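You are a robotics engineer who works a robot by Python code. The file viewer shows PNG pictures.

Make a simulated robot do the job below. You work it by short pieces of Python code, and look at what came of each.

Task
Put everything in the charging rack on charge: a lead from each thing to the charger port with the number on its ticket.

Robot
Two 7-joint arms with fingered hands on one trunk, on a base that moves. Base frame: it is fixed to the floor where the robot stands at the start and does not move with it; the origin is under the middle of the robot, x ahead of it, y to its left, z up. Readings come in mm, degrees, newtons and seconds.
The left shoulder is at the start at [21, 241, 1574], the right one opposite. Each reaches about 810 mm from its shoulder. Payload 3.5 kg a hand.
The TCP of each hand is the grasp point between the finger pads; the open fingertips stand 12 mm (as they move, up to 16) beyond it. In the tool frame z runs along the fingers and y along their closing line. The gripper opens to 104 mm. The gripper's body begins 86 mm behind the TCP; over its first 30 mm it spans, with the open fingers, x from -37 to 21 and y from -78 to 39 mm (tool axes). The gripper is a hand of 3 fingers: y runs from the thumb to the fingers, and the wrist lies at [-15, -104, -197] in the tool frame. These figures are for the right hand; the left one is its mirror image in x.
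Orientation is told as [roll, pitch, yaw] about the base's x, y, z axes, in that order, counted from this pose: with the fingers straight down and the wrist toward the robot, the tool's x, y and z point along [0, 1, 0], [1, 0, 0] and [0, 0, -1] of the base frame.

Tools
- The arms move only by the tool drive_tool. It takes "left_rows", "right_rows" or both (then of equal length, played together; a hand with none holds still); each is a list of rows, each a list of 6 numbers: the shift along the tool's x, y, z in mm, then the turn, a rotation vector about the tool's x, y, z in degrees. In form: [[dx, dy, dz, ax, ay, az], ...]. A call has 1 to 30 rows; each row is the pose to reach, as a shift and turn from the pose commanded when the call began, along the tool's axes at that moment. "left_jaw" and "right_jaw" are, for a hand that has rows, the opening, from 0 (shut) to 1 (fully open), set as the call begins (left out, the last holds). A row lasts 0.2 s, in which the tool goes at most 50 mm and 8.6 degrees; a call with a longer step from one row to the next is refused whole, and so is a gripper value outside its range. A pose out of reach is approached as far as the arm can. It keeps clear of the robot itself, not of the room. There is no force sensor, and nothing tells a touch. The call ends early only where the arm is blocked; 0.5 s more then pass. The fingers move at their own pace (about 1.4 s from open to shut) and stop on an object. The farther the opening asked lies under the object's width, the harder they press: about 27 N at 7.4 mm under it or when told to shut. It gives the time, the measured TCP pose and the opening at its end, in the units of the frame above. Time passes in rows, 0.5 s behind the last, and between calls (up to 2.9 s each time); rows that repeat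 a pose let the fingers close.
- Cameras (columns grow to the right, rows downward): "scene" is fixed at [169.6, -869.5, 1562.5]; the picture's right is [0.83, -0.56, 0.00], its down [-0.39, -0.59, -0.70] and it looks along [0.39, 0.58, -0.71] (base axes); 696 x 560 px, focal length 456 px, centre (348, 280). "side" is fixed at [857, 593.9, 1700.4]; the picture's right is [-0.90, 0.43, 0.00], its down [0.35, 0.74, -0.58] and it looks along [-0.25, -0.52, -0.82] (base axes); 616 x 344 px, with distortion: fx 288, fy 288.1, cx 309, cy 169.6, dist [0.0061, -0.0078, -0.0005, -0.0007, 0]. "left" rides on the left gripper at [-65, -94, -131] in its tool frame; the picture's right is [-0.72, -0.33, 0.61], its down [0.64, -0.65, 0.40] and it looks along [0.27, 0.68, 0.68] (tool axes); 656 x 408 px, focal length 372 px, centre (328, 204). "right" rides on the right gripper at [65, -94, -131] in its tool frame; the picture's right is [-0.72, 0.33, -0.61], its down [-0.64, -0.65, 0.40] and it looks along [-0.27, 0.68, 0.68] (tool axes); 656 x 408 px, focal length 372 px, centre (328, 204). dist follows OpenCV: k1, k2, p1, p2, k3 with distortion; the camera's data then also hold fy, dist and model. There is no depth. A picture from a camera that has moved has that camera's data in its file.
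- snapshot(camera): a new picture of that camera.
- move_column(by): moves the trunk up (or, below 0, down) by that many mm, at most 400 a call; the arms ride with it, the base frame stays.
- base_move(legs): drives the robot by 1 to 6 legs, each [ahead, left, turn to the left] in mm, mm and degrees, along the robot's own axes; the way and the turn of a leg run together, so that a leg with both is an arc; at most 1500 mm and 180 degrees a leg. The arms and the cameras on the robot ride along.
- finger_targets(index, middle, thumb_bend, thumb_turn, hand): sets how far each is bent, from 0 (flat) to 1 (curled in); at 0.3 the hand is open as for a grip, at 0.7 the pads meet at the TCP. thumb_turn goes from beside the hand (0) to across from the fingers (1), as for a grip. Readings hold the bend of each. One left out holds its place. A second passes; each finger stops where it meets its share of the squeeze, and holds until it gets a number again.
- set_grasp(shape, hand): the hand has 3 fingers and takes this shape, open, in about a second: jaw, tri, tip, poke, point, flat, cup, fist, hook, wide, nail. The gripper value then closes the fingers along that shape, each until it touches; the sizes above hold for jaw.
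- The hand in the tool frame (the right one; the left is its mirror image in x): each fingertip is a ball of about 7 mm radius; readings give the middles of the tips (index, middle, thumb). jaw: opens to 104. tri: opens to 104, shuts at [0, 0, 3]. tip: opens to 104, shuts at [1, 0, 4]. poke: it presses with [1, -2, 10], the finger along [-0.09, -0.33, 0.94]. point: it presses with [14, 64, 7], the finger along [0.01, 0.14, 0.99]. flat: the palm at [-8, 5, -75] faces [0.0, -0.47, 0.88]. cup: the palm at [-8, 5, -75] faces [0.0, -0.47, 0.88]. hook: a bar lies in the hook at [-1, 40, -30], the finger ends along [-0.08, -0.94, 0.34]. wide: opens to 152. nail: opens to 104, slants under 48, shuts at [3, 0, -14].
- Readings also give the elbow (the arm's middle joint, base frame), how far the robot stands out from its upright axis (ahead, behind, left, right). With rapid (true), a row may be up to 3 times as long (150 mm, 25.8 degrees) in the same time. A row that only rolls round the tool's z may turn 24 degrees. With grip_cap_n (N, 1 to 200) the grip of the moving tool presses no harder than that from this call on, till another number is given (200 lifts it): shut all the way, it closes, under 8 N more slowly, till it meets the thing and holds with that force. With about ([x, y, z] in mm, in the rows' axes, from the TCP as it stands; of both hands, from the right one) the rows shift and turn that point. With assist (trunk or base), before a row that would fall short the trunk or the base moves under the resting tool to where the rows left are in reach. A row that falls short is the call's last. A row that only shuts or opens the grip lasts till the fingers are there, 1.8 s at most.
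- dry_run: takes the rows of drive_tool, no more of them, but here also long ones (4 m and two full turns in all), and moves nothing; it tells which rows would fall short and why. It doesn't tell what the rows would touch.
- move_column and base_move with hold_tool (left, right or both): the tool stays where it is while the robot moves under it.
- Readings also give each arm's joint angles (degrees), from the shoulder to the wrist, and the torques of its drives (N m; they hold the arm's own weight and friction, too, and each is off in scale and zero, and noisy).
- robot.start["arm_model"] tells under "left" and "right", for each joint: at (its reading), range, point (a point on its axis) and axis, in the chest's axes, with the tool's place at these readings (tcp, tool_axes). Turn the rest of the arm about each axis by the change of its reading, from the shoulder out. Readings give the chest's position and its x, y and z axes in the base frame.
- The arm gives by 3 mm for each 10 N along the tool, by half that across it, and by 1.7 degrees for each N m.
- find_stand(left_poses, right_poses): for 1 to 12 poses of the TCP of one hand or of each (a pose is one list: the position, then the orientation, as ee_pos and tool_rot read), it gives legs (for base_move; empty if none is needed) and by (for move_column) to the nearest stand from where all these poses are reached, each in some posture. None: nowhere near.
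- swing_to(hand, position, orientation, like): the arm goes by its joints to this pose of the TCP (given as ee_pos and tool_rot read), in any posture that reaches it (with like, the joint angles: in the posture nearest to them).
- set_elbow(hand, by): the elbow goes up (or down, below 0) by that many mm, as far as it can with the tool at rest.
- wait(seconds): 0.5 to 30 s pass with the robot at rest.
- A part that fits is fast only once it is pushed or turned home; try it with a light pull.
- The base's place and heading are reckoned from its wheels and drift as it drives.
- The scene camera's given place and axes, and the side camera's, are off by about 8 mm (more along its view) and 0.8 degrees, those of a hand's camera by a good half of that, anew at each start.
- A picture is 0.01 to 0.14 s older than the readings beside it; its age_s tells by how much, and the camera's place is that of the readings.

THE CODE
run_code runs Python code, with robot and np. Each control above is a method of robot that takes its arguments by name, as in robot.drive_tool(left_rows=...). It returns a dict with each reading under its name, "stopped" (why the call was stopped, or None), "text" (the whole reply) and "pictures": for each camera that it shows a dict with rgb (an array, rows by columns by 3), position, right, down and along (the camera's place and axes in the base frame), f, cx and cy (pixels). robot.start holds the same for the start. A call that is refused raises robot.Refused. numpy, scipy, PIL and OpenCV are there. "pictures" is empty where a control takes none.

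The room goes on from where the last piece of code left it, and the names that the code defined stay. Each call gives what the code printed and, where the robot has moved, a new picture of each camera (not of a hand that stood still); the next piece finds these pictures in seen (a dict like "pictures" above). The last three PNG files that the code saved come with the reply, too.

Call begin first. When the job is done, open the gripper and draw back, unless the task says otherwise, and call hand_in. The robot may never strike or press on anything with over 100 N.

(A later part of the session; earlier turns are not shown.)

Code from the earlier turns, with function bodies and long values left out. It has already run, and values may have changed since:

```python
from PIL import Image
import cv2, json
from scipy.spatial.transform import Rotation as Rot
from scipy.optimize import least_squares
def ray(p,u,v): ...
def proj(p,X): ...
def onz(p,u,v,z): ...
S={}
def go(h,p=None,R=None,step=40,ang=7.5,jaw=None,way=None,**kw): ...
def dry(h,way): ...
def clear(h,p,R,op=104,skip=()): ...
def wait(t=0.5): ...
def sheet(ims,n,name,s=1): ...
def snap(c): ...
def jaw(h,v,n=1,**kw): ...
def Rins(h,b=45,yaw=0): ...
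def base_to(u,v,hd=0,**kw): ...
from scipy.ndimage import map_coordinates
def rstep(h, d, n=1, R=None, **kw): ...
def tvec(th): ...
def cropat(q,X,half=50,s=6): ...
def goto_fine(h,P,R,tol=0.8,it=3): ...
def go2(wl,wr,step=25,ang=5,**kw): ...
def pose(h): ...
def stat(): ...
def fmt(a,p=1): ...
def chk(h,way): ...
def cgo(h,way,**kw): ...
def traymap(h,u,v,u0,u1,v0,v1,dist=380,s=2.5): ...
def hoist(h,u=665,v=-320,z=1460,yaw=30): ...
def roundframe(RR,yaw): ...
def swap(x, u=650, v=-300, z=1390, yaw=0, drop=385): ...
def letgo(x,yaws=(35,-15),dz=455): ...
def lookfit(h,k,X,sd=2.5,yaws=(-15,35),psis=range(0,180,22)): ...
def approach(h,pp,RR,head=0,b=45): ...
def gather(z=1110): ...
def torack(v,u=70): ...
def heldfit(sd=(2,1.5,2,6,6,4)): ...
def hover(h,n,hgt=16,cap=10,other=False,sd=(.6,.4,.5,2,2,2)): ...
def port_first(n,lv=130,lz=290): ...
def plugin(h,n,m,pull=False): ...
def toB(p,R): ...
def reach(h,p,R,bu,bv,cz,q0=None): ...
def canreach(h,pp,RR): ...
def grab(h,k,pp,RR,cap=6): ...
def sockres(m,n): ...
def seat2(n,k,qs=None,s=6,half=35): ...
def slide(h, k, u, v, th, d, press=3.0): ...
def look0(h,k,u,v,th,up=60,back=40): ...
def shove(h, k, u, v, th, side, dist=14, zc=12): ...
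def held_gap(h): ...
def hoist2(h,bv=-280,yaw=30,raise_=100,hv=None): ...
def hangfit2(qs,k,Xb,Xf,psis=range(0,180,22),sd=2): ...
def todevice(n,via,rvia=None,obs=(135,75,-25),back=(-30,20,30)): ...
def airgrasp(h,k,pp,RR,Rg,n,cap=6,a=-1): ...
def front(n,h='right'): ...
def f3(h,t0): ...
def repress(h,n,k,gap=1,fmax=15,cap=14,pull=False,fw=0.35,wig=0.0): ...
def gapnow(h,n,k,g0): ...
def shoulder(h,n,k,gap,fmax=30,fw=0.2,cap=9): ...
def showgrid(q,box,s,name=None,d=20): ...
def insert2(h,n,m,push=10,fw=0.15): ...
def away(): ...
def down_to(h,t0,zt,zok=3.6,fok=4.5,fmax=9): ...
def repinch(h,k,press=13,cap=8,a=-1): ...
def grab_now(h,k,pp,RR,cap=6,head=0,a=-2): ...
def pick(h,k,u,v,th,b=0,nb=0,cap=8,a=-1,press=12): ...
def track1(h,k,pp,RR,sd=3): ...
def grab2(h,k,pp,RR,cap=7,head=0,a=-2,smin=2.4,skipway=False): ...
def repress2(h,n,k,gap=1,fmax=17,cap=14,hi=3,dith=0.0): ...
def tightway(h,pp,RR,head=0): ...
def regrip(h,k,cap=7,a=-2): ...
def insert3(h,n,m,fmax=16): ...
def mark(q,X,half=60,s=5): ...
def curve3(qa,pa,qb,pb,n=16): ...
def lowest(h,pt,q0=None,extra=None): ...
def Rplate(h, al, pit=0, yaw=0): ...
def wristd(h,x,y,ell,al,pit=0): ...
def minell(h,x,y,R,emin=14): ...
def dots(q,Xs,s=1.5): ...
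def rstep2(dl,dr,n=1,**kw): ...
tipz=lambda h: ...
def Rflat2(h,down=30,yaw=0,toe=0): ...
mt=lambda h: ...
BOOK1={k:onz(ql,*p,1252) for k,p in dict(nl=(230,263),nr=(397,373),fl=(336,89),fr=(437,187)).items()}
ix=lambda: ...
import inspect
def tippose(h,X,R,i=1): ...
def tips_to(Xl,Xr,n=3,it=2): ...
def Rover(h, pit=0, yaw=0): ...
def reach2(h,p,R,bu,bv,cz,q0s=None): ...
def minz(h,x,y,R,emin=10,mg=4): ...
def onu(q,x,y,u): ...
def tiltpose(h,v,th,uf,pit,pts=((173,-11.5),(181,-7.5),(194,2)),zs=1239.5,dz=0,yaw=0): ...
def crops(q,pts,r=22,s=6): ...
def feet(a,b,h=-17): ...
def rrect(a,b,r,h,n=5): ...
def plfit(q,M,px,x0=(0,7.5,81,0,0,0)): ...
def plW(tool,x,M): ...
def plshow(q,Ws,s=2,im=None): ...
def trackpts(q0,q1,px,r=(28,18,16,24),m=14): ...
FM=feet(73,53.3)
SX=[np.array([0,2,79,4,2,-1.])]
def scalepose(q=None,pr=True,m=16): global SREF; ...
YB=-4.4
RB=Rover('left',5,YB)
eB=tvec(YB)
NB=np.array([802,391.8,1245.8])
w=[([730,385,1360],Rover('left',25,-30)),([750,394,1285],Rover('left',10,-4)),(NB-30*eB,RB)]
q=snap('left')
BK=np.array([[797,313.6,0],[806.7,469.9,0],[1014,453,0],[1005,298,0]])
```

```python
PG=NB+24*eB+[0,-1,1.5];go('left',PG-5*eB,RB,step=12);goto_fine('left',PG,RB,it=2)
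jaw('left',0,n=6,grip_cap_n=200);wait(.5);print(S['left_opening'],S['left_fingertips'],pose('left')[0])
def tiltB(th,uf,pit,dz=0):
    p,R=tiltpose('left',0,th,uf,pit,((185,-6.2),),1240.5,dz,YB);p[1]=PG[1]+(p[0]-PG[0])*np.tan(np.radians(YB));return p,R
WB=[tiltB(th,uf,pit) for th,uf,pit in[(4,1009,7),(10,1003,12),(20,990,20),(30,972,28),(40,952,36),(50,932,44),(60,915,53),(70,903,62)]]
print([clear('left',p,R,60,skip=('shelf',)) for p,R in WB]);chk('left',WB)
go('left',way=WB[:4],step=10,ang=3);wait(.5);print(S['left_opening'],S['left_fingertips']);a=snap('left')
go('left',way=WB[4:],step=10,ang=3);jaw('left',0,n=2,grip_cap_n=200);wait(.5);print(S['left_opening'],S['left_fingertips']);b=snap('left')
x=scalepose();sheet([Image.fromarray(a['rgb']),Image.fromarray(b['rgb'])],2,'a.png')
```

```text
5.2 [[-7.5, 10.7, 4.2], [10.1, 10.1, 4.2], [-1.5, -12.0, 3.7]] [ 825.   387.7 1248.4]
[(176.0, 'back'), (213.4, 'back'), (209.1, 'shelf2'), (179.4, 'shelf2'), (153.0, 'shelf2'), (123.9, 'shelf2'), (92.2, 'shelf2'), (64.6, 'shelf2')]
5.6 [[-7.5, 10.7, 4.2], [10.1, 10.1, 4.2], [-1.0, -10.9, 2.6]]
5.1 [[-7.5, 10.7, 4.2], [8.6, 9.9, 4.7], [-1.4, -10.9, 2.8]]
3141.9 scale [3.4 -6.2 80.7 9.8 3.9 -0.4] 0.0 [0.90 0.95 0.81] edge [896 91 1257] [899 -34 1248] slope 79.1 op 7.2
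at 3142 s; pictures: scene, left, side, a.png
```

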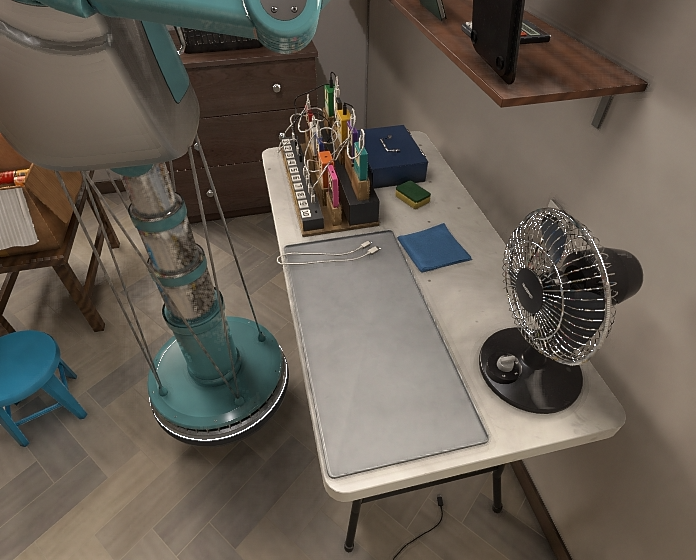

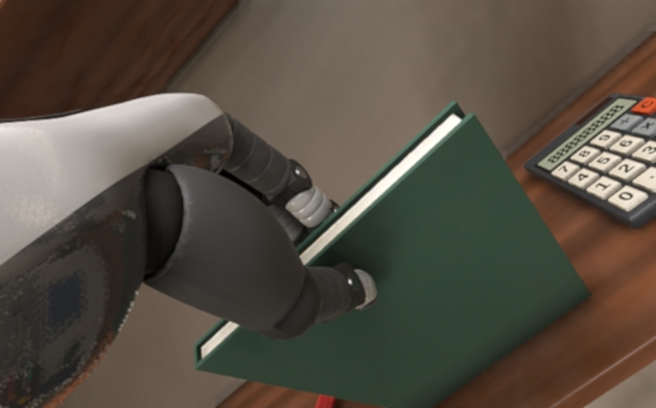

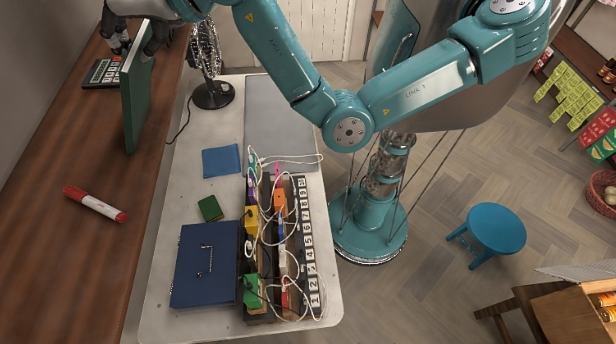

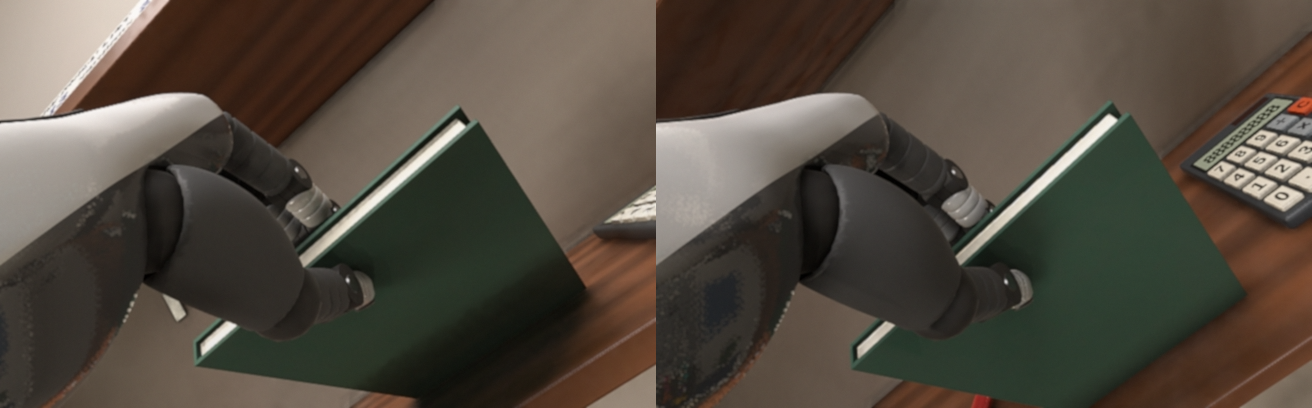

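```python
BW,BL,BT=76.5,104.5,12.3
BC=np.array([[-BW,-BT,-BL],[-BW,-BT,BL],[BW,-BT,BL],[BW,-BT,-BL]])
x,e=plfit(b,np.array([BC[0],BC[1],BC[3],BC[0]+[0,BT,0]]),np.array([(472,113),(591,294),(196,369),(455,100)]),(0,5,80,5,0,0));print(fmt(x),e);BX=[x]
def bookpose(q=None,pr=True,rg=(14,6,3)):
    q=q or snap('left');im=q['rgb'].astype(np.float32);g=cv2.GaussianBlur(np.clip((im[...,1]-im[...,0])/(im.sum(2)/3+15),-0.02,0.16),(0,0),0.8);x=BX[0].copy()
    for r_ in rg:
        M=[];T=[];Nn=[]
        for i in range(4):
            A,B=BC[i],BC[(i+1)%4];P=A+(B-A)*np.linspace(.06,.94,30)[:,None];uv=proj(q,plW(q['tool'],x,P));t=uv[-1]-uv[0];t/=np.linalg.norm(t);n=np.array([t[1],-t[0]])
            c=proj(q,plW(q['tool'],x,[[0,-BT,0]]))[0];n*=np.sign((uv[0]-c)@n);s=np.arange(-r_,r_+.1,.5)
            for Pm,u_ in zip(P,uv):
                pts=u_+s[:,None]*n
                if pts.min()<2 or pts[:,0].max()>653 or pts[:,1].max()>405: continue
                v=map_coordinates(g,[pts[:,1],pts[:,0]],order=1);dv=v[:-4]-v[4:];j=np.argmax(dv*np.exp(-.5*(s[2:-2]/(1.2*r_))**2))
                if dv[j]>0.05: M.append(Pm);T.append(u_+s[j+2]*n);Nn.append(n)
        M,T,Nn=map(np.array,(M,T,Nn))
        f=lambda y:np.r_[((proj(q,plW(q['tool'],y,M))-T)*Nn).sum(1),0.15*(y-x)]
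        r=least_squares(f,x,loss='soft_l1',f_scale=0.6);x=r.x
    e=np.median(abs(r.fun[:-6]));W_=plW(q['tool'],x,[[70,0,BL],[-70,0,BL],[0,0,0],[0,0,100]])
    if e<0.8: BX[0]=x
    if pr: print(S['time'],'book',fmt(x),round(e,2),len(M),'edge',fmt(W_[0],0),fmt(W_[1],0),'slope',round(np.degrees(np.arcsin((W_[2,2]-W_[3,2])/100)),1),'op',S['left_opening'])
    return x,q
x,q=bookpose(b)
rstep('left',[0,0,12],5);wait(1)
for i in range(3): x,q=bookpose();wait(3)
go('left',R=Rover('left',52,YB),step=5,ang=3)
for i in range(3): x,q=bookpose();wait(3)
plshow(q,[plW(q['tool'],x,BC)]).save('a.png')
```

```text
[-3.4 0.2 81.2 3.7 0.2 -3.0] 0.8884196135004754
3141.9 book [-2.9 0.7 80.0 3.6 0.4 -2.9] 0.05 98 edge [920 449 1250] [918 309 1252] slope 66.0 op 5.1
3144.3 book [-1.4 0.8 80.1 3.6 1.3 -3.1] 0.03 97 edge [919 454 1262] [918 314 1263] slope 65.9 op 5.7
3147.3 book [0.1 0.8 80.2 3.4 1.7 -3.0] 0.04 95 edge [920 456 1262] [918 316 1262] slope 65.7 op 4.9
3150.3 book [0.6 1.0 80.0 3.2 1.6 -2.1] 0.05 98 edge [921 456 1263] [918 316 1262] slope 65.5 op 5.1
3154.7 book [-1.0 -6.7 60.7 1.9 -0.8 3.8] 0.09 52 edge [942 448 1295] [923 309 1291] slope 54.1 op 5.0
3157.7 book [-1.4 1.4 70.2 2.7 1.1 -2.6] 0.27 100 edge [947 449 1290] [942 309 1292] slope 54.5 op 4.6
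3160.7 book [-3.6 0.8 70.6 3.4 -0.5 -0.6] 0.42 105 edge [949 444 1288] [937 305 1290] slope 55.2 op 4.6
at 3164 s; pictures: scene, left, side, a.png
```

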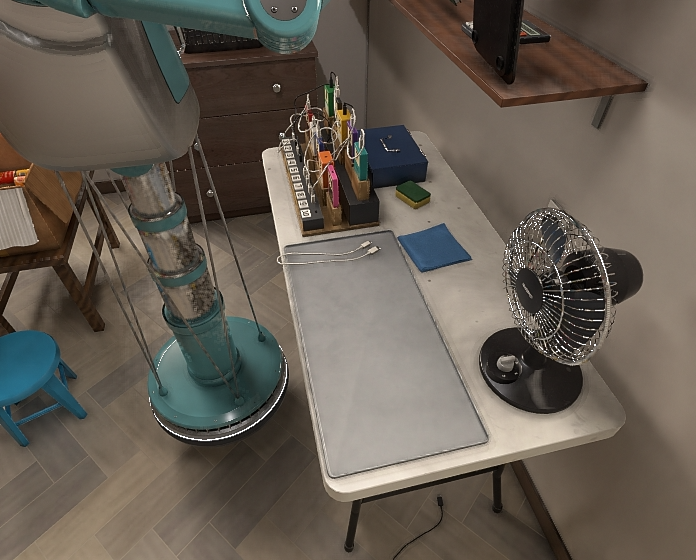

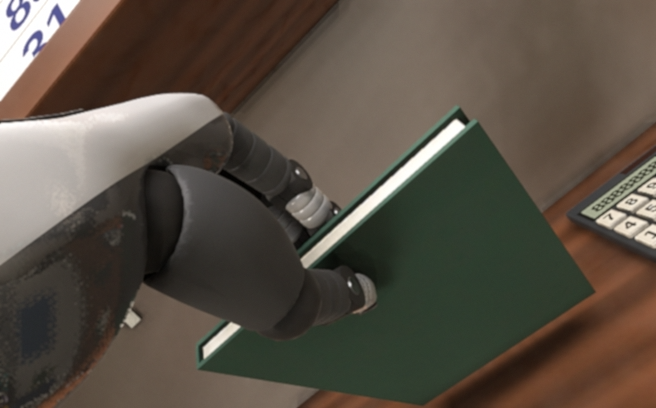

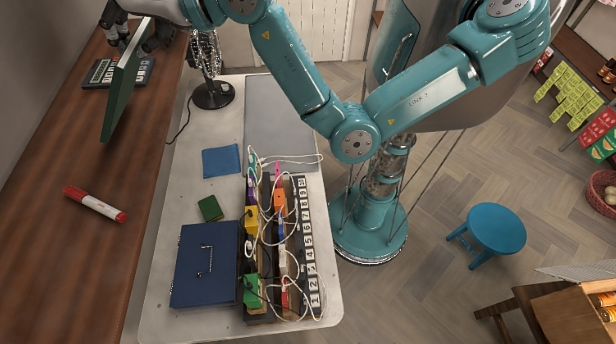

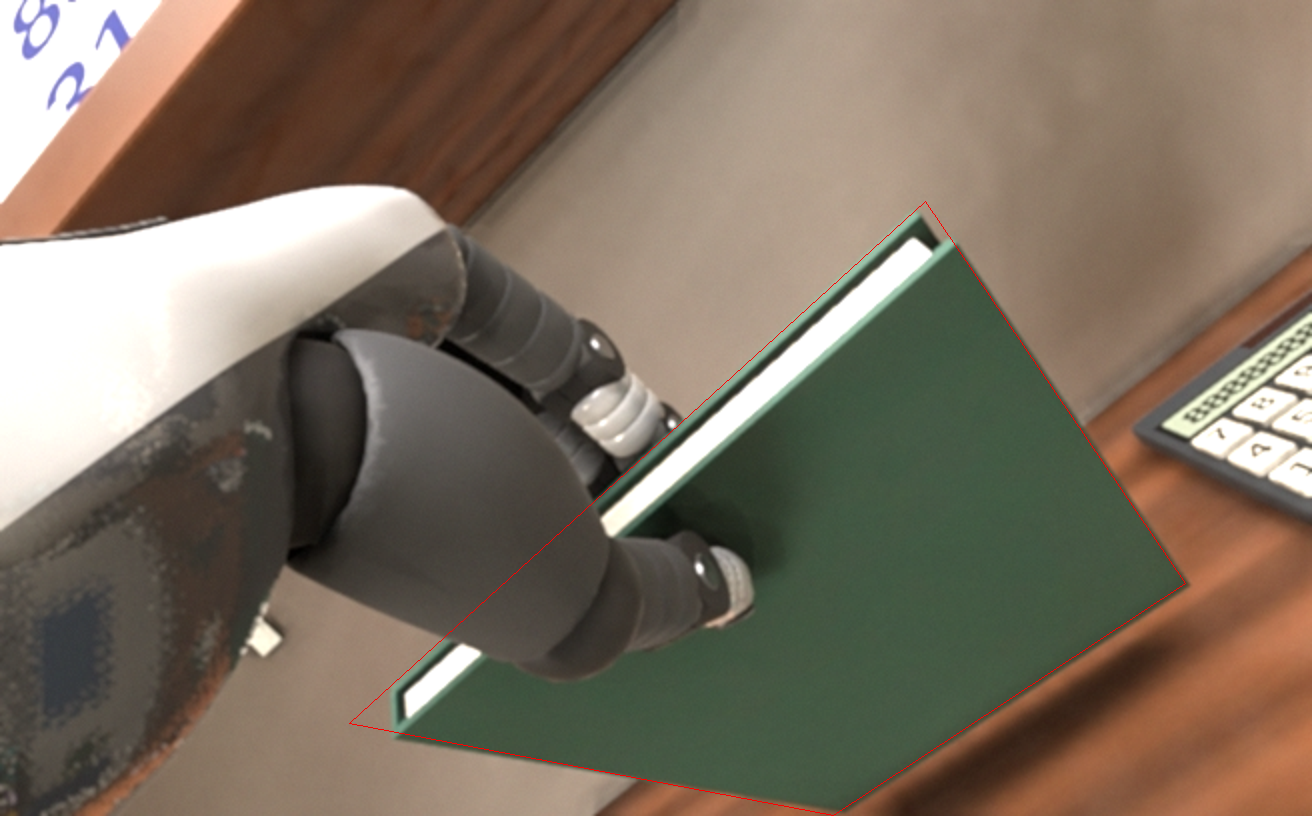

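```python
src=inspect.getsource(bookpose).replace("s=np.arange(-r_,r_+.1,.5)","s=np.arange(-min(r_,7 if i==3 else 99),min(r_,7 if i==3 else 99)+.1,.5)").replace("np.r_[((proj(q,plW(q['tool'],y,M))-T)*Nn).sum(1),0.15*(y-x)]","np.r_[((proj(q,plW(q['tool'],y,M))-T)*Nn).sum(1),np.array([.15,.15,.15 if r_<5 else 3,.15,.15,.15])*(y-x)]")
BOOKSRC=src;exec(src)
BX[0]=np.array([-1,0.8,80,3.3,1,-2.]);x,q=bookpose()
go('left',pose('left')[0]+[0,0,8],Rover('left',80,YB),step=8,ang=3);x,q=bookpose()
wl=[([760,385,1445],Rover('left',82,0)),([650,370,1430],Rover('left',82,-15))]
wr=[([780,20,1450],Rover('right',73,0)),([650,25,1430],Rover('right',75,15))]
rstep('right',[-5,0,8],2);chk('left',wl);chk('right',wr);go2(wl,wr,step=12,ang=3);wait(.5);x=scalepose();x,q=bookpose();stat()
```

```text
3163.7 book [-4.1 1.3 80.0 2.4 -0.9 -0.7] 0.05 110 edge [957 442 1282] [945 303 1285] slope 54.1 op 4.6
3166.2 book [-1.1 2.5 79.9 2.0 0.7 -4.9] 0.05 99 edge [869 456 1256] [871 316 1256] slope 81.7 op 5.2
3171.6 scale [3.4 -6.2 80.7 9.8 3.9 -0.4] 99 [0.54 0.73 0.00] edge [654 101 1246] [690 -20 1238] slope 83.6 op 7.1
3171.6 book [-1.9 3.7 80.4 1.4 0.0 -0.7] 0.07 82 edge [691 431 1247] [657 295 1247] slope 83.6 op 5.7
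base [203.  197.8] -0.5 chest [ 205.5  195.2 1460.2] t 3171.6
left [ 649.2  371.6 1430.2] rpy [ -0.  -8. -15.] open 5.7 q [  69   31  -27  121   54 -115   38] elb [ 481.  579. 1384.]
right [ 650.9   24.2 1430.2] rpy [ -0. -15.  15.] open 7.1 q [  66   32  -27  126   50 -109   39] elb [ 471. -198. 1374.]
at 3172 s; pictures: scene, right, left, side
```

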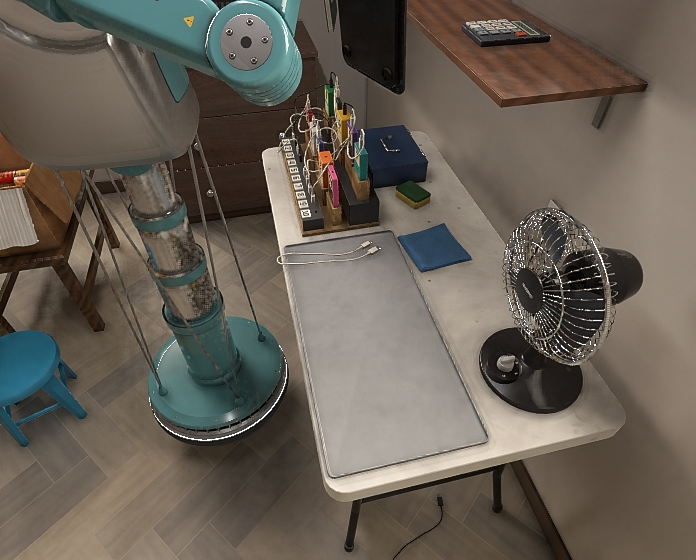

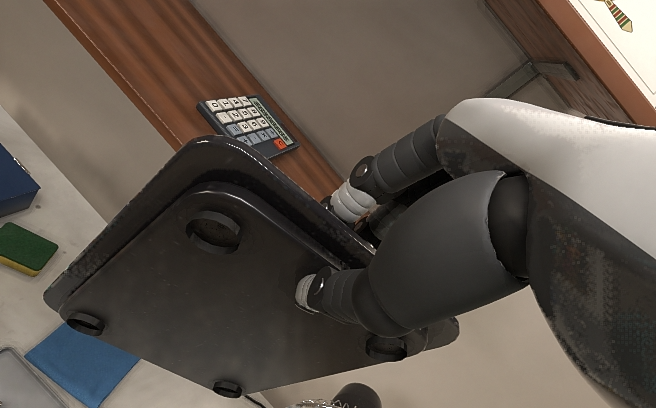

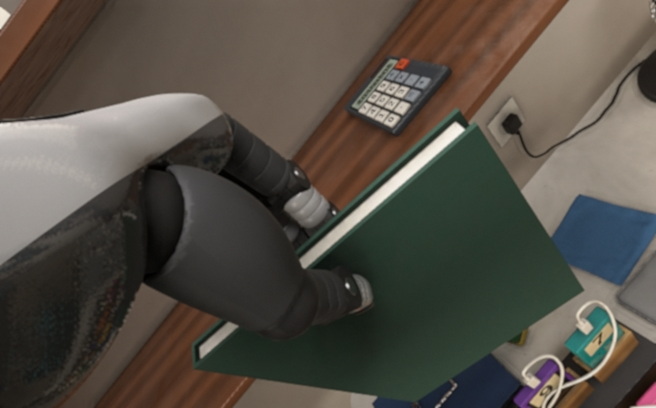

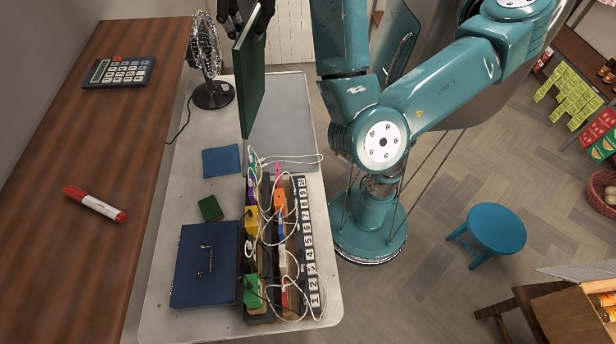

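```python
q=snap('right');x,e=plfit(q,FM,np.array([(213.5,233),(85,324),(228,389),(386,348)]),SX[0]);print(fmt(x),e);SX[0]=x
def _scale_model():
    P=[];N=[];Wt=[]
    for c in FM:
        for t in np.radians(np.arange(0,360,24)):
            n=np.array([np.cos(t),0,np.sin(t)]);P.append(c+9*n+[0,-2 if n[2]>-0.1 else 2,0]);N.append(n+[0,-0.35*np.sign(n[2]+.1),0]);Wt.append(0.18)
    for z in np.linspace(-85,85,14): P.append([83.5,-1,z]);N.append([1,.3,0]);Wt.append(0.4);P.append([-83.5,-5,z]);N.append([-1,-.3,0]);Wt.append(0.4)
    for x_ in np.linspace(-10,62,10): P.append([x_,-0.5,-109.5]);N.append([0,.5,-1]);Wt.append(0.4)
    for sx,sz,a0,hh in((1,1,0,-4),(-1,-1,180,-3),(1,-1,270,-.5)):
        for t in np.radians(np.linspace(a0+10,a0+80,5)): n=np.array([np.cos(t),0,np.sin(t)]);P.append(np.array([sx*63.5,hh,sz*89.5])+20*n);N.append(n);Wt.append(0.4)
    return np.array(P,float),np.array(N,float),np.array(Wt)
SM=_scale_model()
def scalepose(q=None,pr=True,sd=(2,1.5,1.5,4,2,5)):
    q=q or snap('right');g0=np.log(q['rgb'].astype(np.float32).mean(2)+8);pt,Rt=q['tool'];P,N,Wt=SM;rng=np.random.default_rng(0)
    piv=np.array([0,-7.5,-81.]);R0_=Rot.from_rotvec(np.radians(SX[0][3:]));mu=np.r_[SX[0][:3]+R0_.apply(piv),SX[0][3:]];C=np.diag(np.array(sd,float)**2);mu0=mu.copy()
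    for sig in(2.5,2.5,1.8,1.2,1.0,.8,.8):
        g=cv2.GaussianBlur(g0,(0,0),sig);Y=rng.multivariate_normal(mu,C,1500);Rm=Rot.from_rotvec(np.radians(Y[:,3:])).as_matrix()
        X=Y[:,None,:3]+np.einsum('kij,nj->kni',Rm,P-piv);uv=proj(q,pt+X@Rt.T);n=proj(q,pt+(X+np.einsum('kij,nj->kni',Rm,N))@Rt.T)-uv;n/=np.linalg.norm(n,axis=2,keepdims=True)
        sm=lambda u:map_coordinates(g,[u[...,1],u[...,0]],order=1,mode='nearest')
        sc=np.clip(sm(uv+1.3*sig*n)-sm(uv-1.3*sig*n),-.02,Wt).sum(1)-0.05*(((Y-mu0)/sd)**2).sum(1)
        b=Y[np.argsort(-sc)[:60]];mu=b.mean(0);C=1.8*np.cov(b.T)+np.eye(6)*0.01
    x=np.r_[mu[:3]-Rot.from_rotvec(np.radians(mu[3:])).apply(piv),mu[3:]];SX[0]=x
    W_=plW(q['tool'],x,[[63,0,109.5],[-63,0,109.5],[0,0,0],[0,0,100]]);ang=np.degrees(np.arcsin((W_[2,2]-W_[3,2])/100))
    if pr: print(S['time'],'scale',fmt(x),'piv',fmt(mu[:3]),round(sc.max(),1),'edge',fmt(W_[0],0),fmt(W_[1],0),'slope',round(ang,1),'op',S['right_opening'])
    return x,q
def sshow(q,x,s=2): return plshow(q,[plW(q['tool'],x,rrect(109.5,83.5,20,-1))]+[plW(q['tool'],x,c+rrect(9,9,9,0)) for c in FM],s)
x,_=scalepose(q);sshow(q,x).save('a.png');print(S['right_fingertips'])
SX[0]=np.array([3.4,-6.2,80.7,9.8,3.9,-0.4]);x,_=scalepose(q)
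```

```text
[6.1 -3.7 81.2 6.6 5.3 -8.4] 0.34472865893743004
3171.6 scale [4.1 -4.1 81.4 7.1 5.6 -8.2] piv [-4.1 -0.9 0.5] 19.5 edge [652 103 1246] [703 -12 1238] slope 81.1 op 7.1
[[10.3, 11.1, 3.5], [-10.4, 14.2, 3.0], [0.6, -11.3, 2.9]]
3171.6 scale [4.1 -4.0 80.2 7.3 5.6 -8.3] piv [-4.2 -0.6 -0.7] 19.2 edge [651 102 1248] [703 -12 1239] slope 81.2 op 7.1
at 3172 s; pictures: a.png
```

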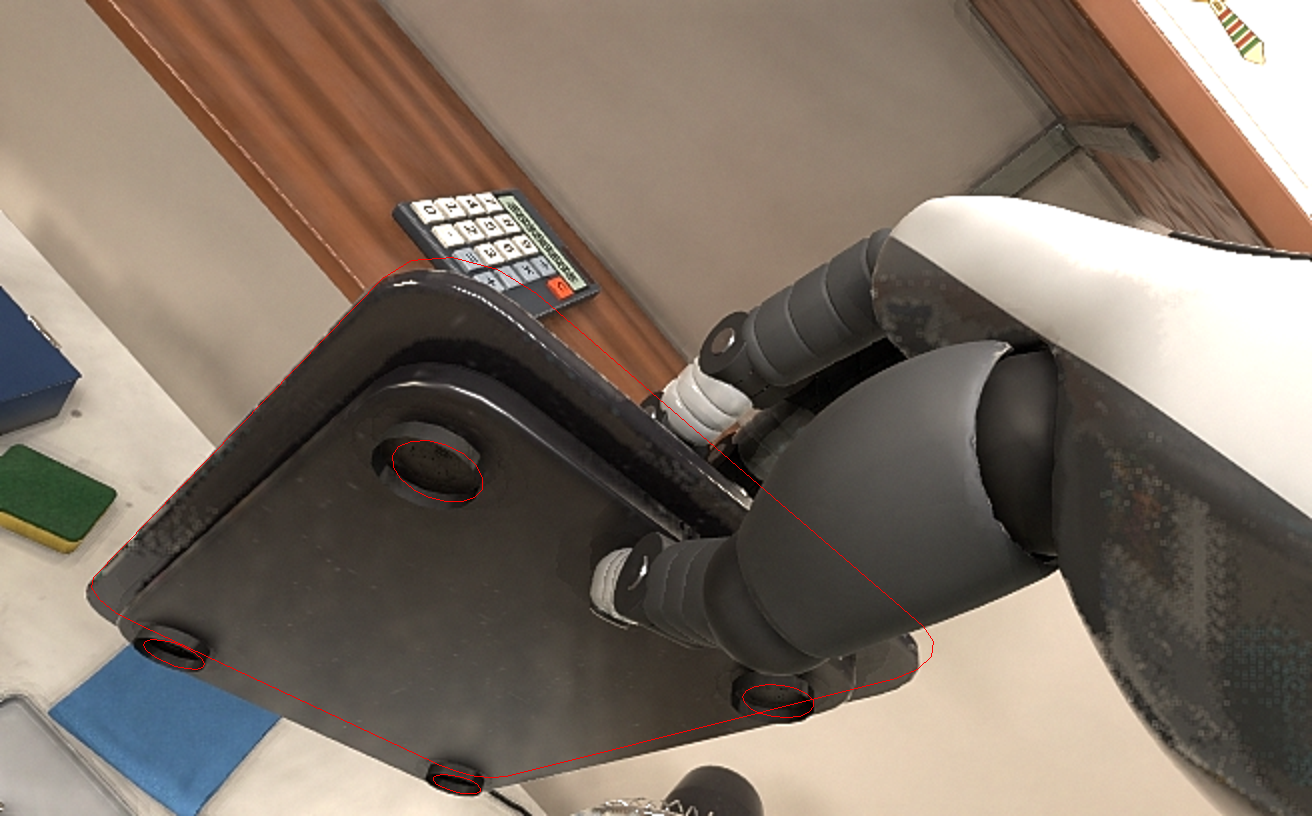

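```python
FM=feet(74.5,54.4,-14.3)
exec(inspect.getsource(_scale_model).replace('c+9*n','c+10.5*n'));SM=_scale_model()
x,e=plfit(q,FM,np.array([(213.5,233),(85,324),(228,389),(386,348)]),SX[0]);print(fmt(x),e);SX[0]=x
def sshow(q,x,s=2): return plshow(q,[plW(q['tool'],x,rrect(109.5,83.5,20,-1))]+[plW(q['tool'],x,c+rrect(10.5,10.5,10.5,0)) for c in FM],s)
x,_=scalepose(q);sshow(q,x).save('a.png')
wl=[([640,350,1380],Rover('left',82,-50)),([620,340,1330],Rover('left',82,-90))]
wr=[([640,45,1380],Rover('right',74,50)),([620,55,1330],Rover('right',74,90))]
chk('left',wl);chk('right',wr);go2(wl,wr,step=12,ang=4);wait(.5);x=scalepose();x,q=bookpose();stat()
```

```text
[4.4 -4.8 85.1 6.6 5.3 -8.4] 0.34302809391210237
3171.6 scale [4.5 -4.1 85.6 6.9 5.5 -7.5] piv [-3.7 -1.3 4.8] 22.1 edge [654 104 1242] [704 -11 1234] slope 80.8 op 7.1
3176.4 scale [-2.5 -5.2 87.3 7.0 3.4 3.2] piv [-7.2 -2.9 6.1] 18.6 edge [551 93 1139] [677 88 1130] slope 80.3 op 6.9
3176.4 book [-0.7 3.9 80.7 1.4 0.2 -2.0] 0.02 99 edge [690 315 1147] [550 310 1147] slope 83.1 op 5.8
base [203.  197.8] -0.5 chest [ 205.4  193.9 1458.8] t 3176.4
left [ 620.8  340.2 1330.3] rpy [ -0.  -8. -90.] open 5.8 q [ 56  34 -27 101  95 -97 -35] elb [ 454.  591. 1336.]
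right [ 618.8   55.  1328.2] rpy [  0. -16.  90.] open 6.9 q [ 52  33 -23 100  98 -94 -38] elb [ 441. -201. 1315.]
at 3176 s; pictures: scene, right, left, side, a.png
```

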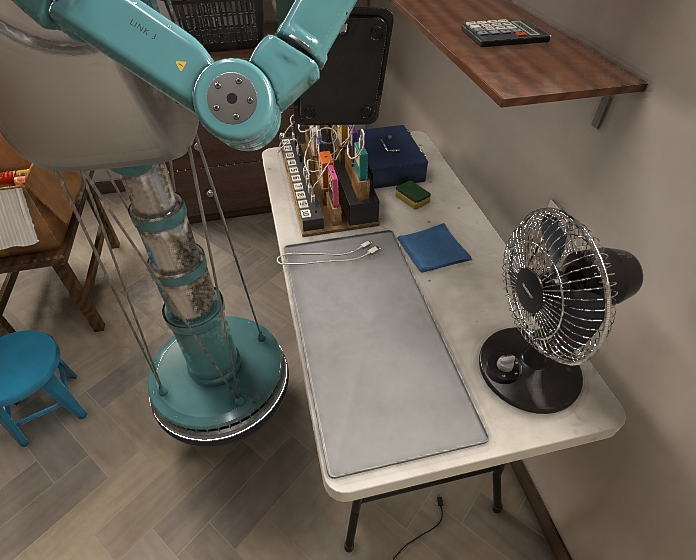

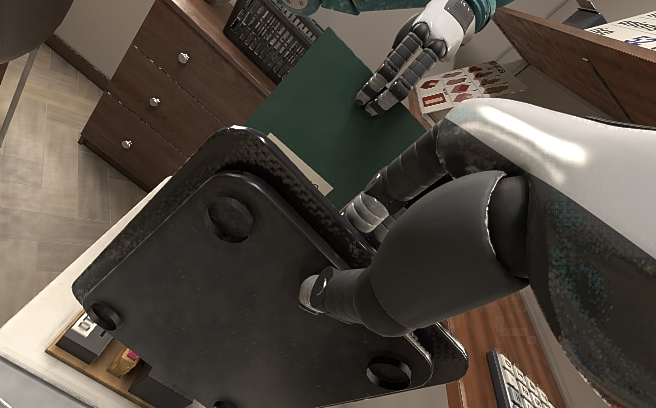

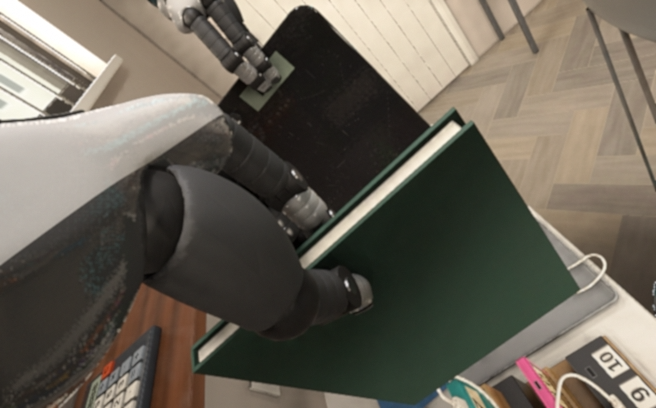

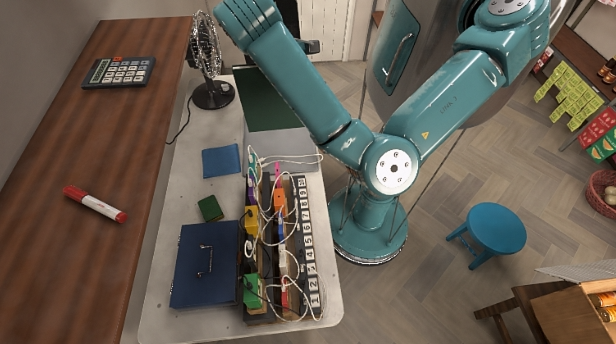

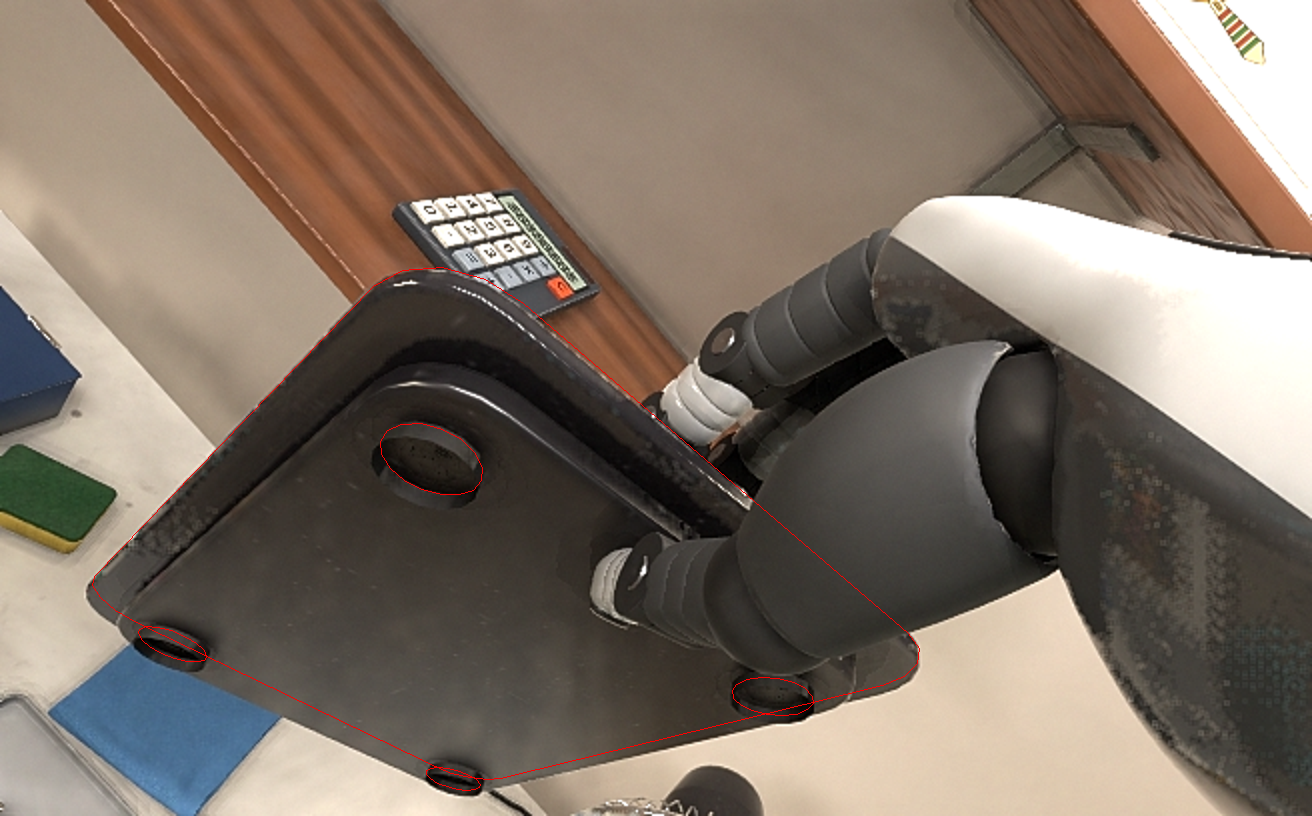

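```python
for i in range(3):
    x,q=scalepose();print(S['right_fingertips']);wait(2)
sshow(q,x).save('a.png');cropat(snap('left'),pose('right')[0],70,6).save('b.png')
```

```text
3176.4 scale [-2.5 -5.5 87.1 6.7 3.4 3.0] piv [-7.2 -3.5 5.9] 19.9 edge [551 93 1140] [677 88 1130] slope 80.1 op 6.9
[[0.6, 11.5, 4.3], [-10.8, 12.8, 2.8], [-2.5, -10.0, 2.7]]
3178.4 scale [0.8 -6.5 87.6 6.4 3.8 12.3] piv [-3.9 -5.4 6.4] 15.8 edge [547 103 1142] [670 79 1127] slope 79.1 op 6.9
[[4.3, 13.2, 4.3], [-11.0, 9.3, 1.5], [3.5, -10.5, 2.8]]
3180.4 scale [1.2 -7.5 87.5 7.8 4.8 7.6] piv [-5.4 -4.3 6.5] 16.8 edge [544 95 1141] [669 81 1127] slope 80.0 op 7.0
[[4.3, 13.2, 4.3], [-11.3, 11.7, 3.1], [0.7, -10.0, 3.7]]
at 3182 s; pictures: scene, side, a.png, b.png
```

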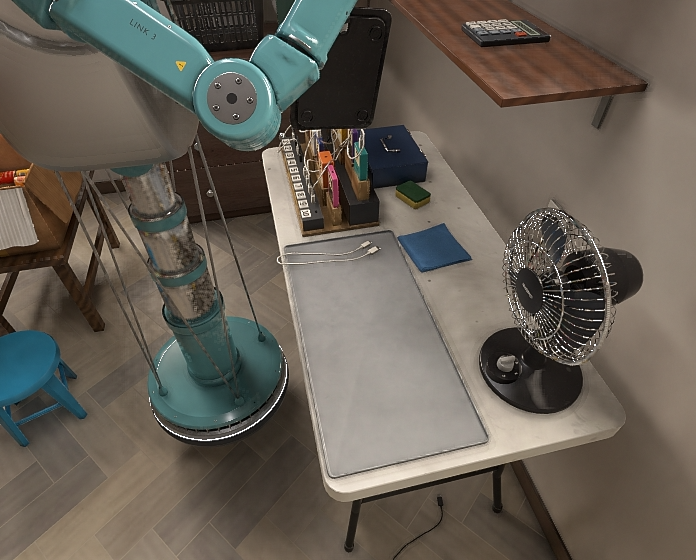

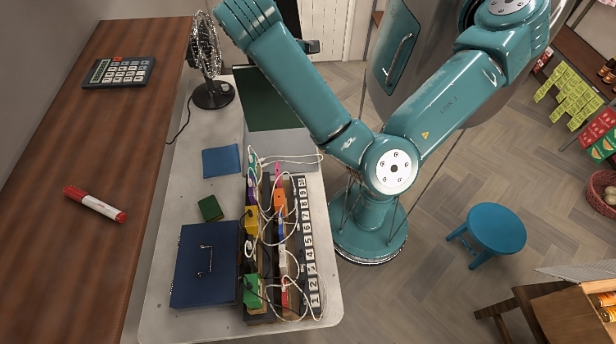

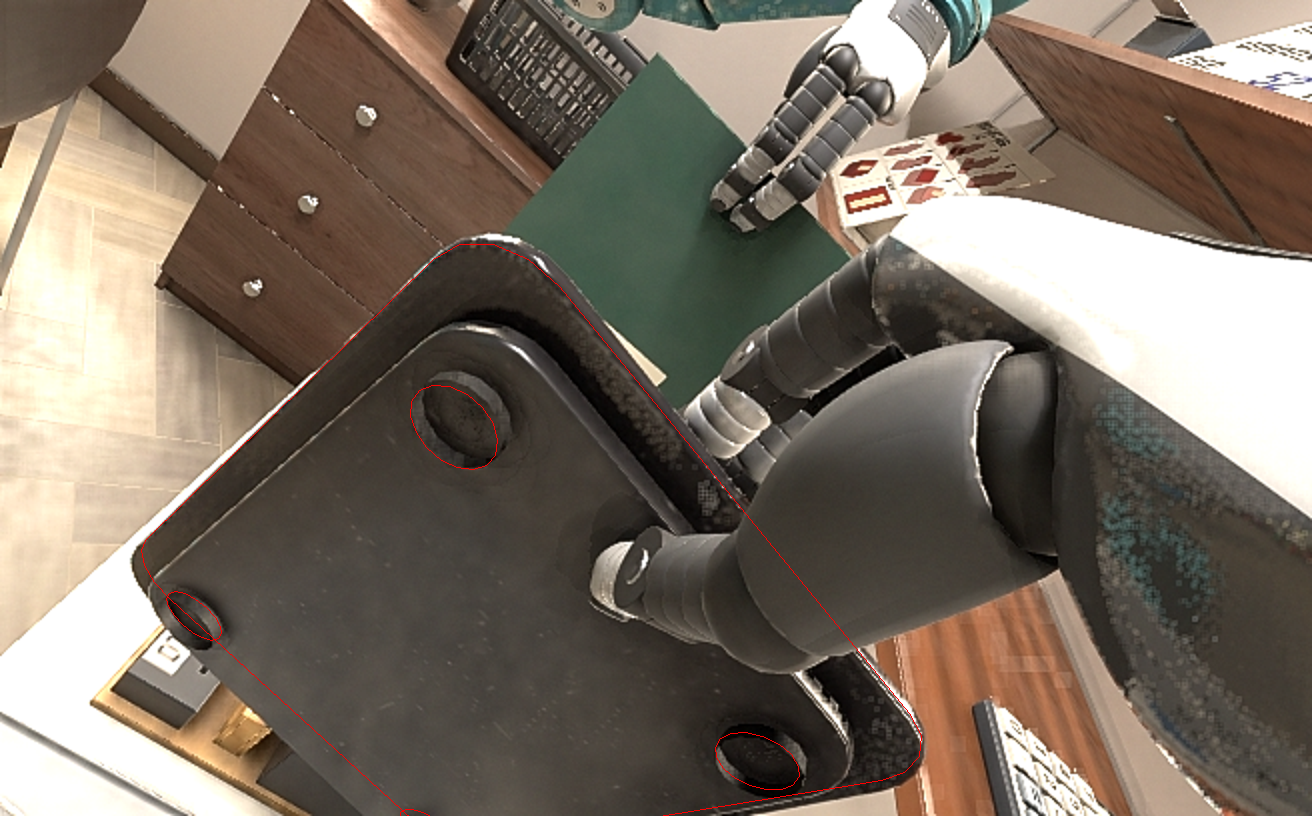

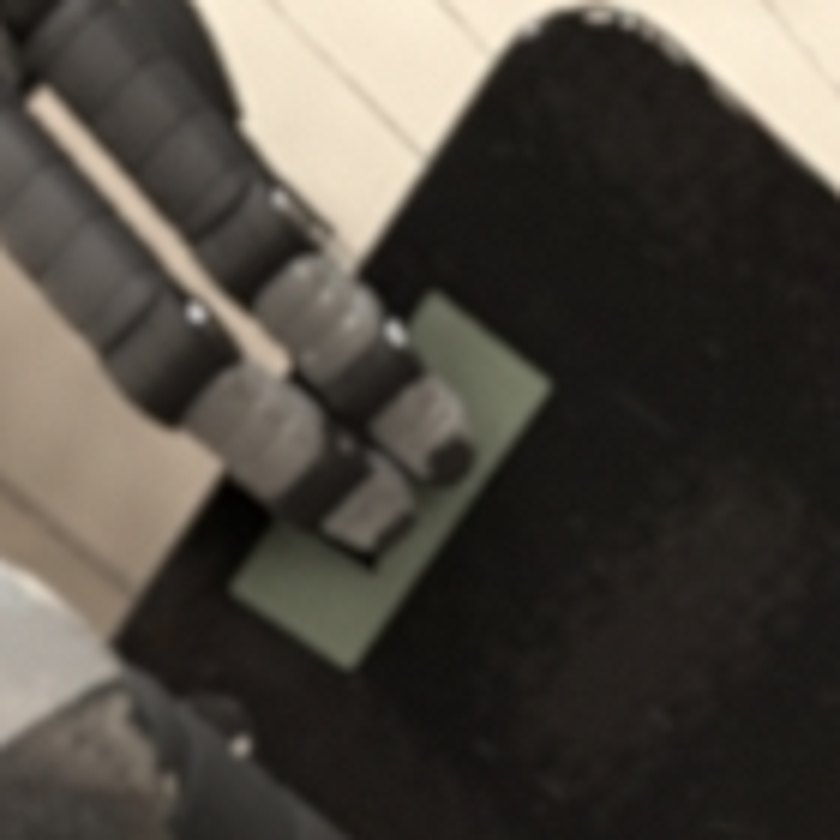

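```python
go('right',pose('right')[0]+[0,-25,0],Rover('right',58,90),step=8,ang=4);wait(.5)
for i in range(6):
    x,q=scalepose();print(S['right_fingertips']);wait(2.5)
sshow(q,x).save('a.png')
```

```text
go err right 3.0 0.1
3185.0 scale [2.8 -13.5 89.4 13.8 6.9 -1.4] piv [-6.9 -1.4 9.6] 17.3 edge [541 95 1151] [666 104 1139] slope 70.8 op 6.7
[[4.3, 13.2, 4.3], [-11.6, 14.2, 3.8], [-2.0, -10.0, 3.2]]
3187.5 scale [2.2 -13.2 88.7 13.3 6.2 2.0] piv [-6.6 -2.0 8.6] 15.8 edge [542 100 1153] [667 102 1139] slope 70.2 op 6.7
[[4.3, 13.2, 4.3], [-12.6, 12.6, 3.8], [-0.8, -9.8, 2.7]]
3190.0 scale [2.2 -13.1 88.7 13.4 6.2 2.1] piv [-6.6 -1.8 8.7] 15.8 edge [542 100 1153] [667 102 1139] slope 70.3 op 6.7
[[4.3, 13.2, 4.3], [-12.6, 12.6, 3.8], [-0.8, -9.8, 2.7]]
3192.5 scale [2.1 -13.1 90.0 13.8 6.2 2.0] piv [-6.7 -1.3 10.0] 16.1 edge [542 100 1152] [667 102 1138] slope 70.7 op 6.8
[[4.3, 13.2, 4.3], [-12.4, 14.5, 3.8], [-1.9, -9.8, 3.7]]
3195.0 scale [2.0 -13.0 90.2 13.7 6.1 2.0] piv [-6.7 -1.2 10.2] 16.7 edge [542 100 1152] [667 102 1138] slope 70.7 op 6.8
[[4.3, 13.2, 4.3], [-12.4, 14.5, 3.8], [-1.9, -9.8, 3.7]]
3197.5 scale [1.1 -12.6 90.0 13.4 5.3 2.0] piv [-6.5 -1.3 9.8] 16.5 edge [544 101 1151] [669 102 1139] slope 70.5 op 7.4
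[[4.3, 13.2, 4.3], [-11.8, 14.3, 3.0], [-1.9, -9.8, 3.7]]
at 3200 s; pictures: scene, right, side, a.png
```

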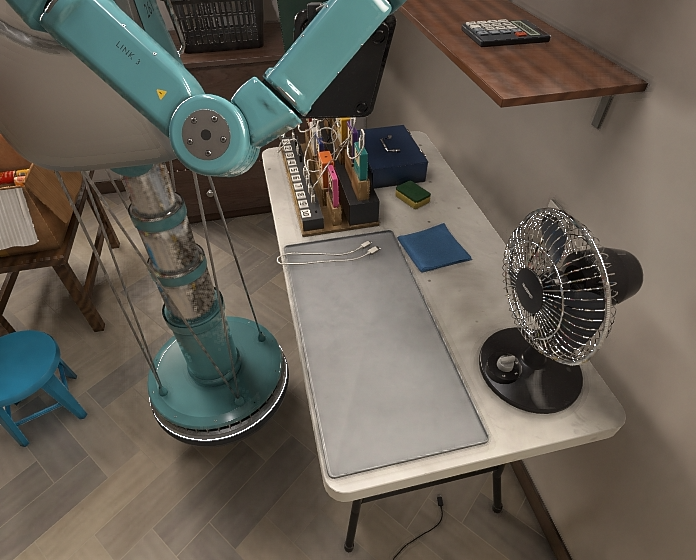

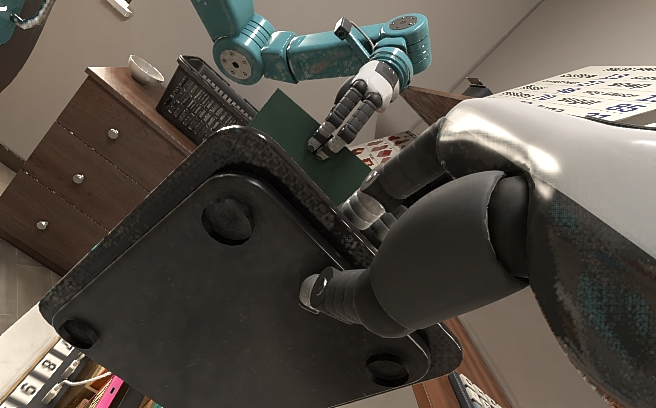

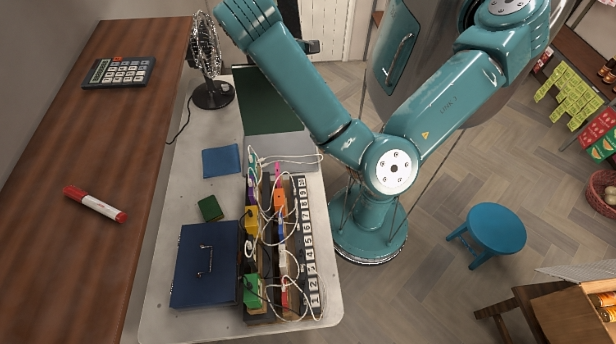

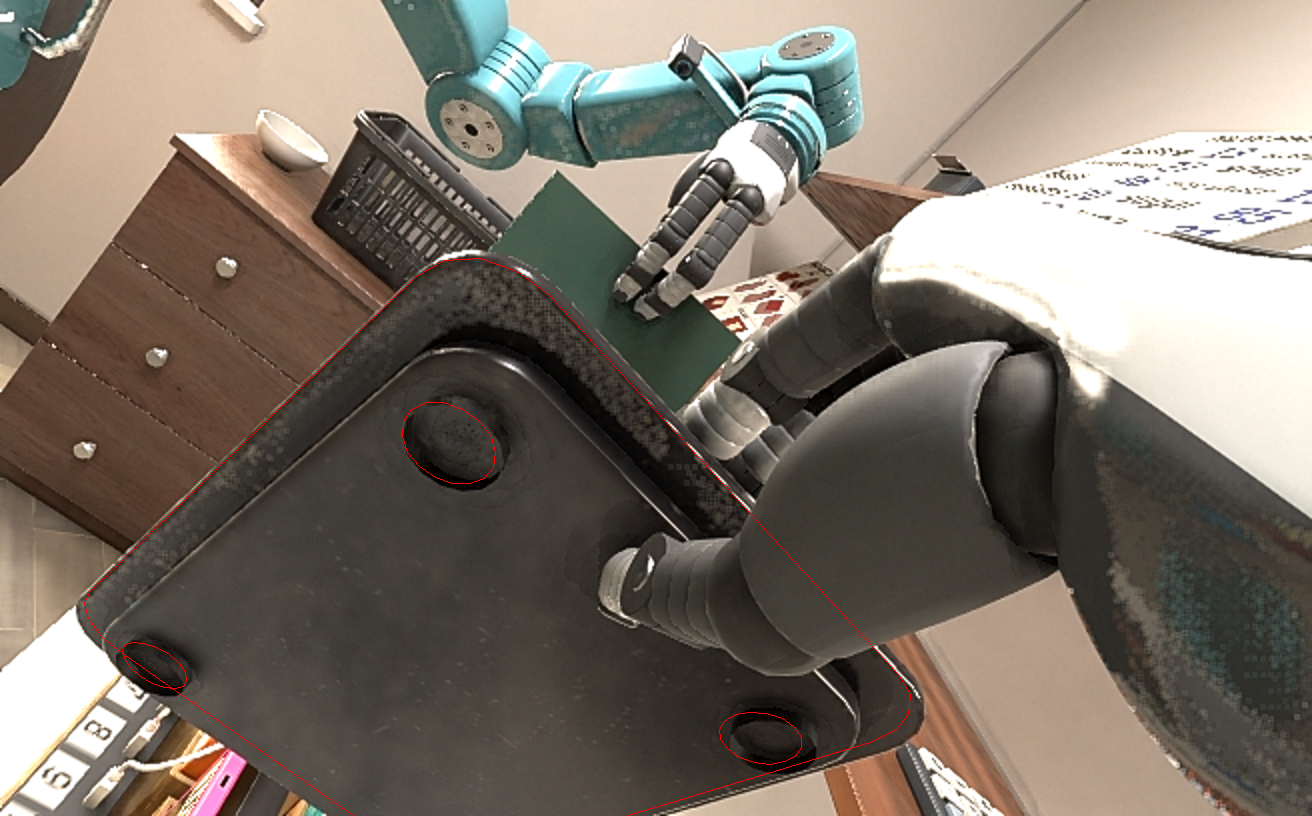

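```python
for px in([(223,214),(82,324),(384,365)],[(228,221.3),(79,334),(386.5,369.5)]):
    x,e=plfit(q,FM[[0,1,3]],np.array(px),SX[0]);Rm=Rot.from_rotvec(np.radians(x[3:]))
    print(fmt(x),'thumb in plate frame',fmt(Rm.inv().apply(np.array([-1,-10,3.])-x[:3])))
print(onz(q,*np.array([0,0]),0))
pt,Rt=q['tool'];Rm=Rot.from_rotvec(np.radians(x[3:])).as_matrix()
def onplate(q,x,u,v,h):
    pt,Rt=q['tool'];Rm=Rt@Rot.from_rotvec(np.radians(x[3:])).as_matrix();o,d=ray(q,u,v);o=Rm.T@(o-pt-Rt@x[:3]);d=Rm.T@d;return o+d*(h-o[1])/d[1]
print(onplate(q,x,300,218,-12.5),onplate(q,x,345,266,-12.5))
```

```text
[2.8 -10.2 85.2 11.5 4.7 2.0] thumb in plate frame [2.6 -16.2 -80.6]
[-0.1 -13.2 86.2 13.3 5.1 1.6] thumb in plate frame [6.2 -16.1 -81.4]
[-1658.3  3494.7     0. ]
[  37.5  -12.5 -100.3] [  8.4 -12.5 -99.5]
at 3200 s; pictures: none, as the robot has not moved
```

```python
SX[0]=x
base_to(170,190);base_to(170,-880);stat();x,q=scalepose();x,q=bookpose();print(S['stands out'])
```

```text
base [ 172.7 -875.3] -0.2 chest [ 174.7 -872.8 1459.6] t 3207.3
left [ 587.9 -726.4 1330.2] rpy [ -0.  -8. -90.] open 5.6 q [ 56  34 -27 101  95 -97 -35] elb [ 421. -477. 1336.]
right [  586.8 -1035.5  1331.7] rpy [  0. -32.  90.] open 8.1 q [ 41  35 -12  97 108 -90 -48] elb [  376. -1280.  1285.]
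3207.3 scale [0.1 -15.0 88.5 15.0 4.6 -5.7] piv [-6.0 -1.0 8.6] 21.5 edge [517 -978 1146] [642 -962 1142] slope 72.8 op 8.1
3207.3 book [0.8 -0.6 80.3 3.8 1.7 -4.1] 0.03 91 edge [661 -740 1148] [521 -751 1145] slope 85.4 op 5.6
[486.0, 240.0, 474.0, 478.0]
at 3207 s; pictures: scene, right, left, side
```

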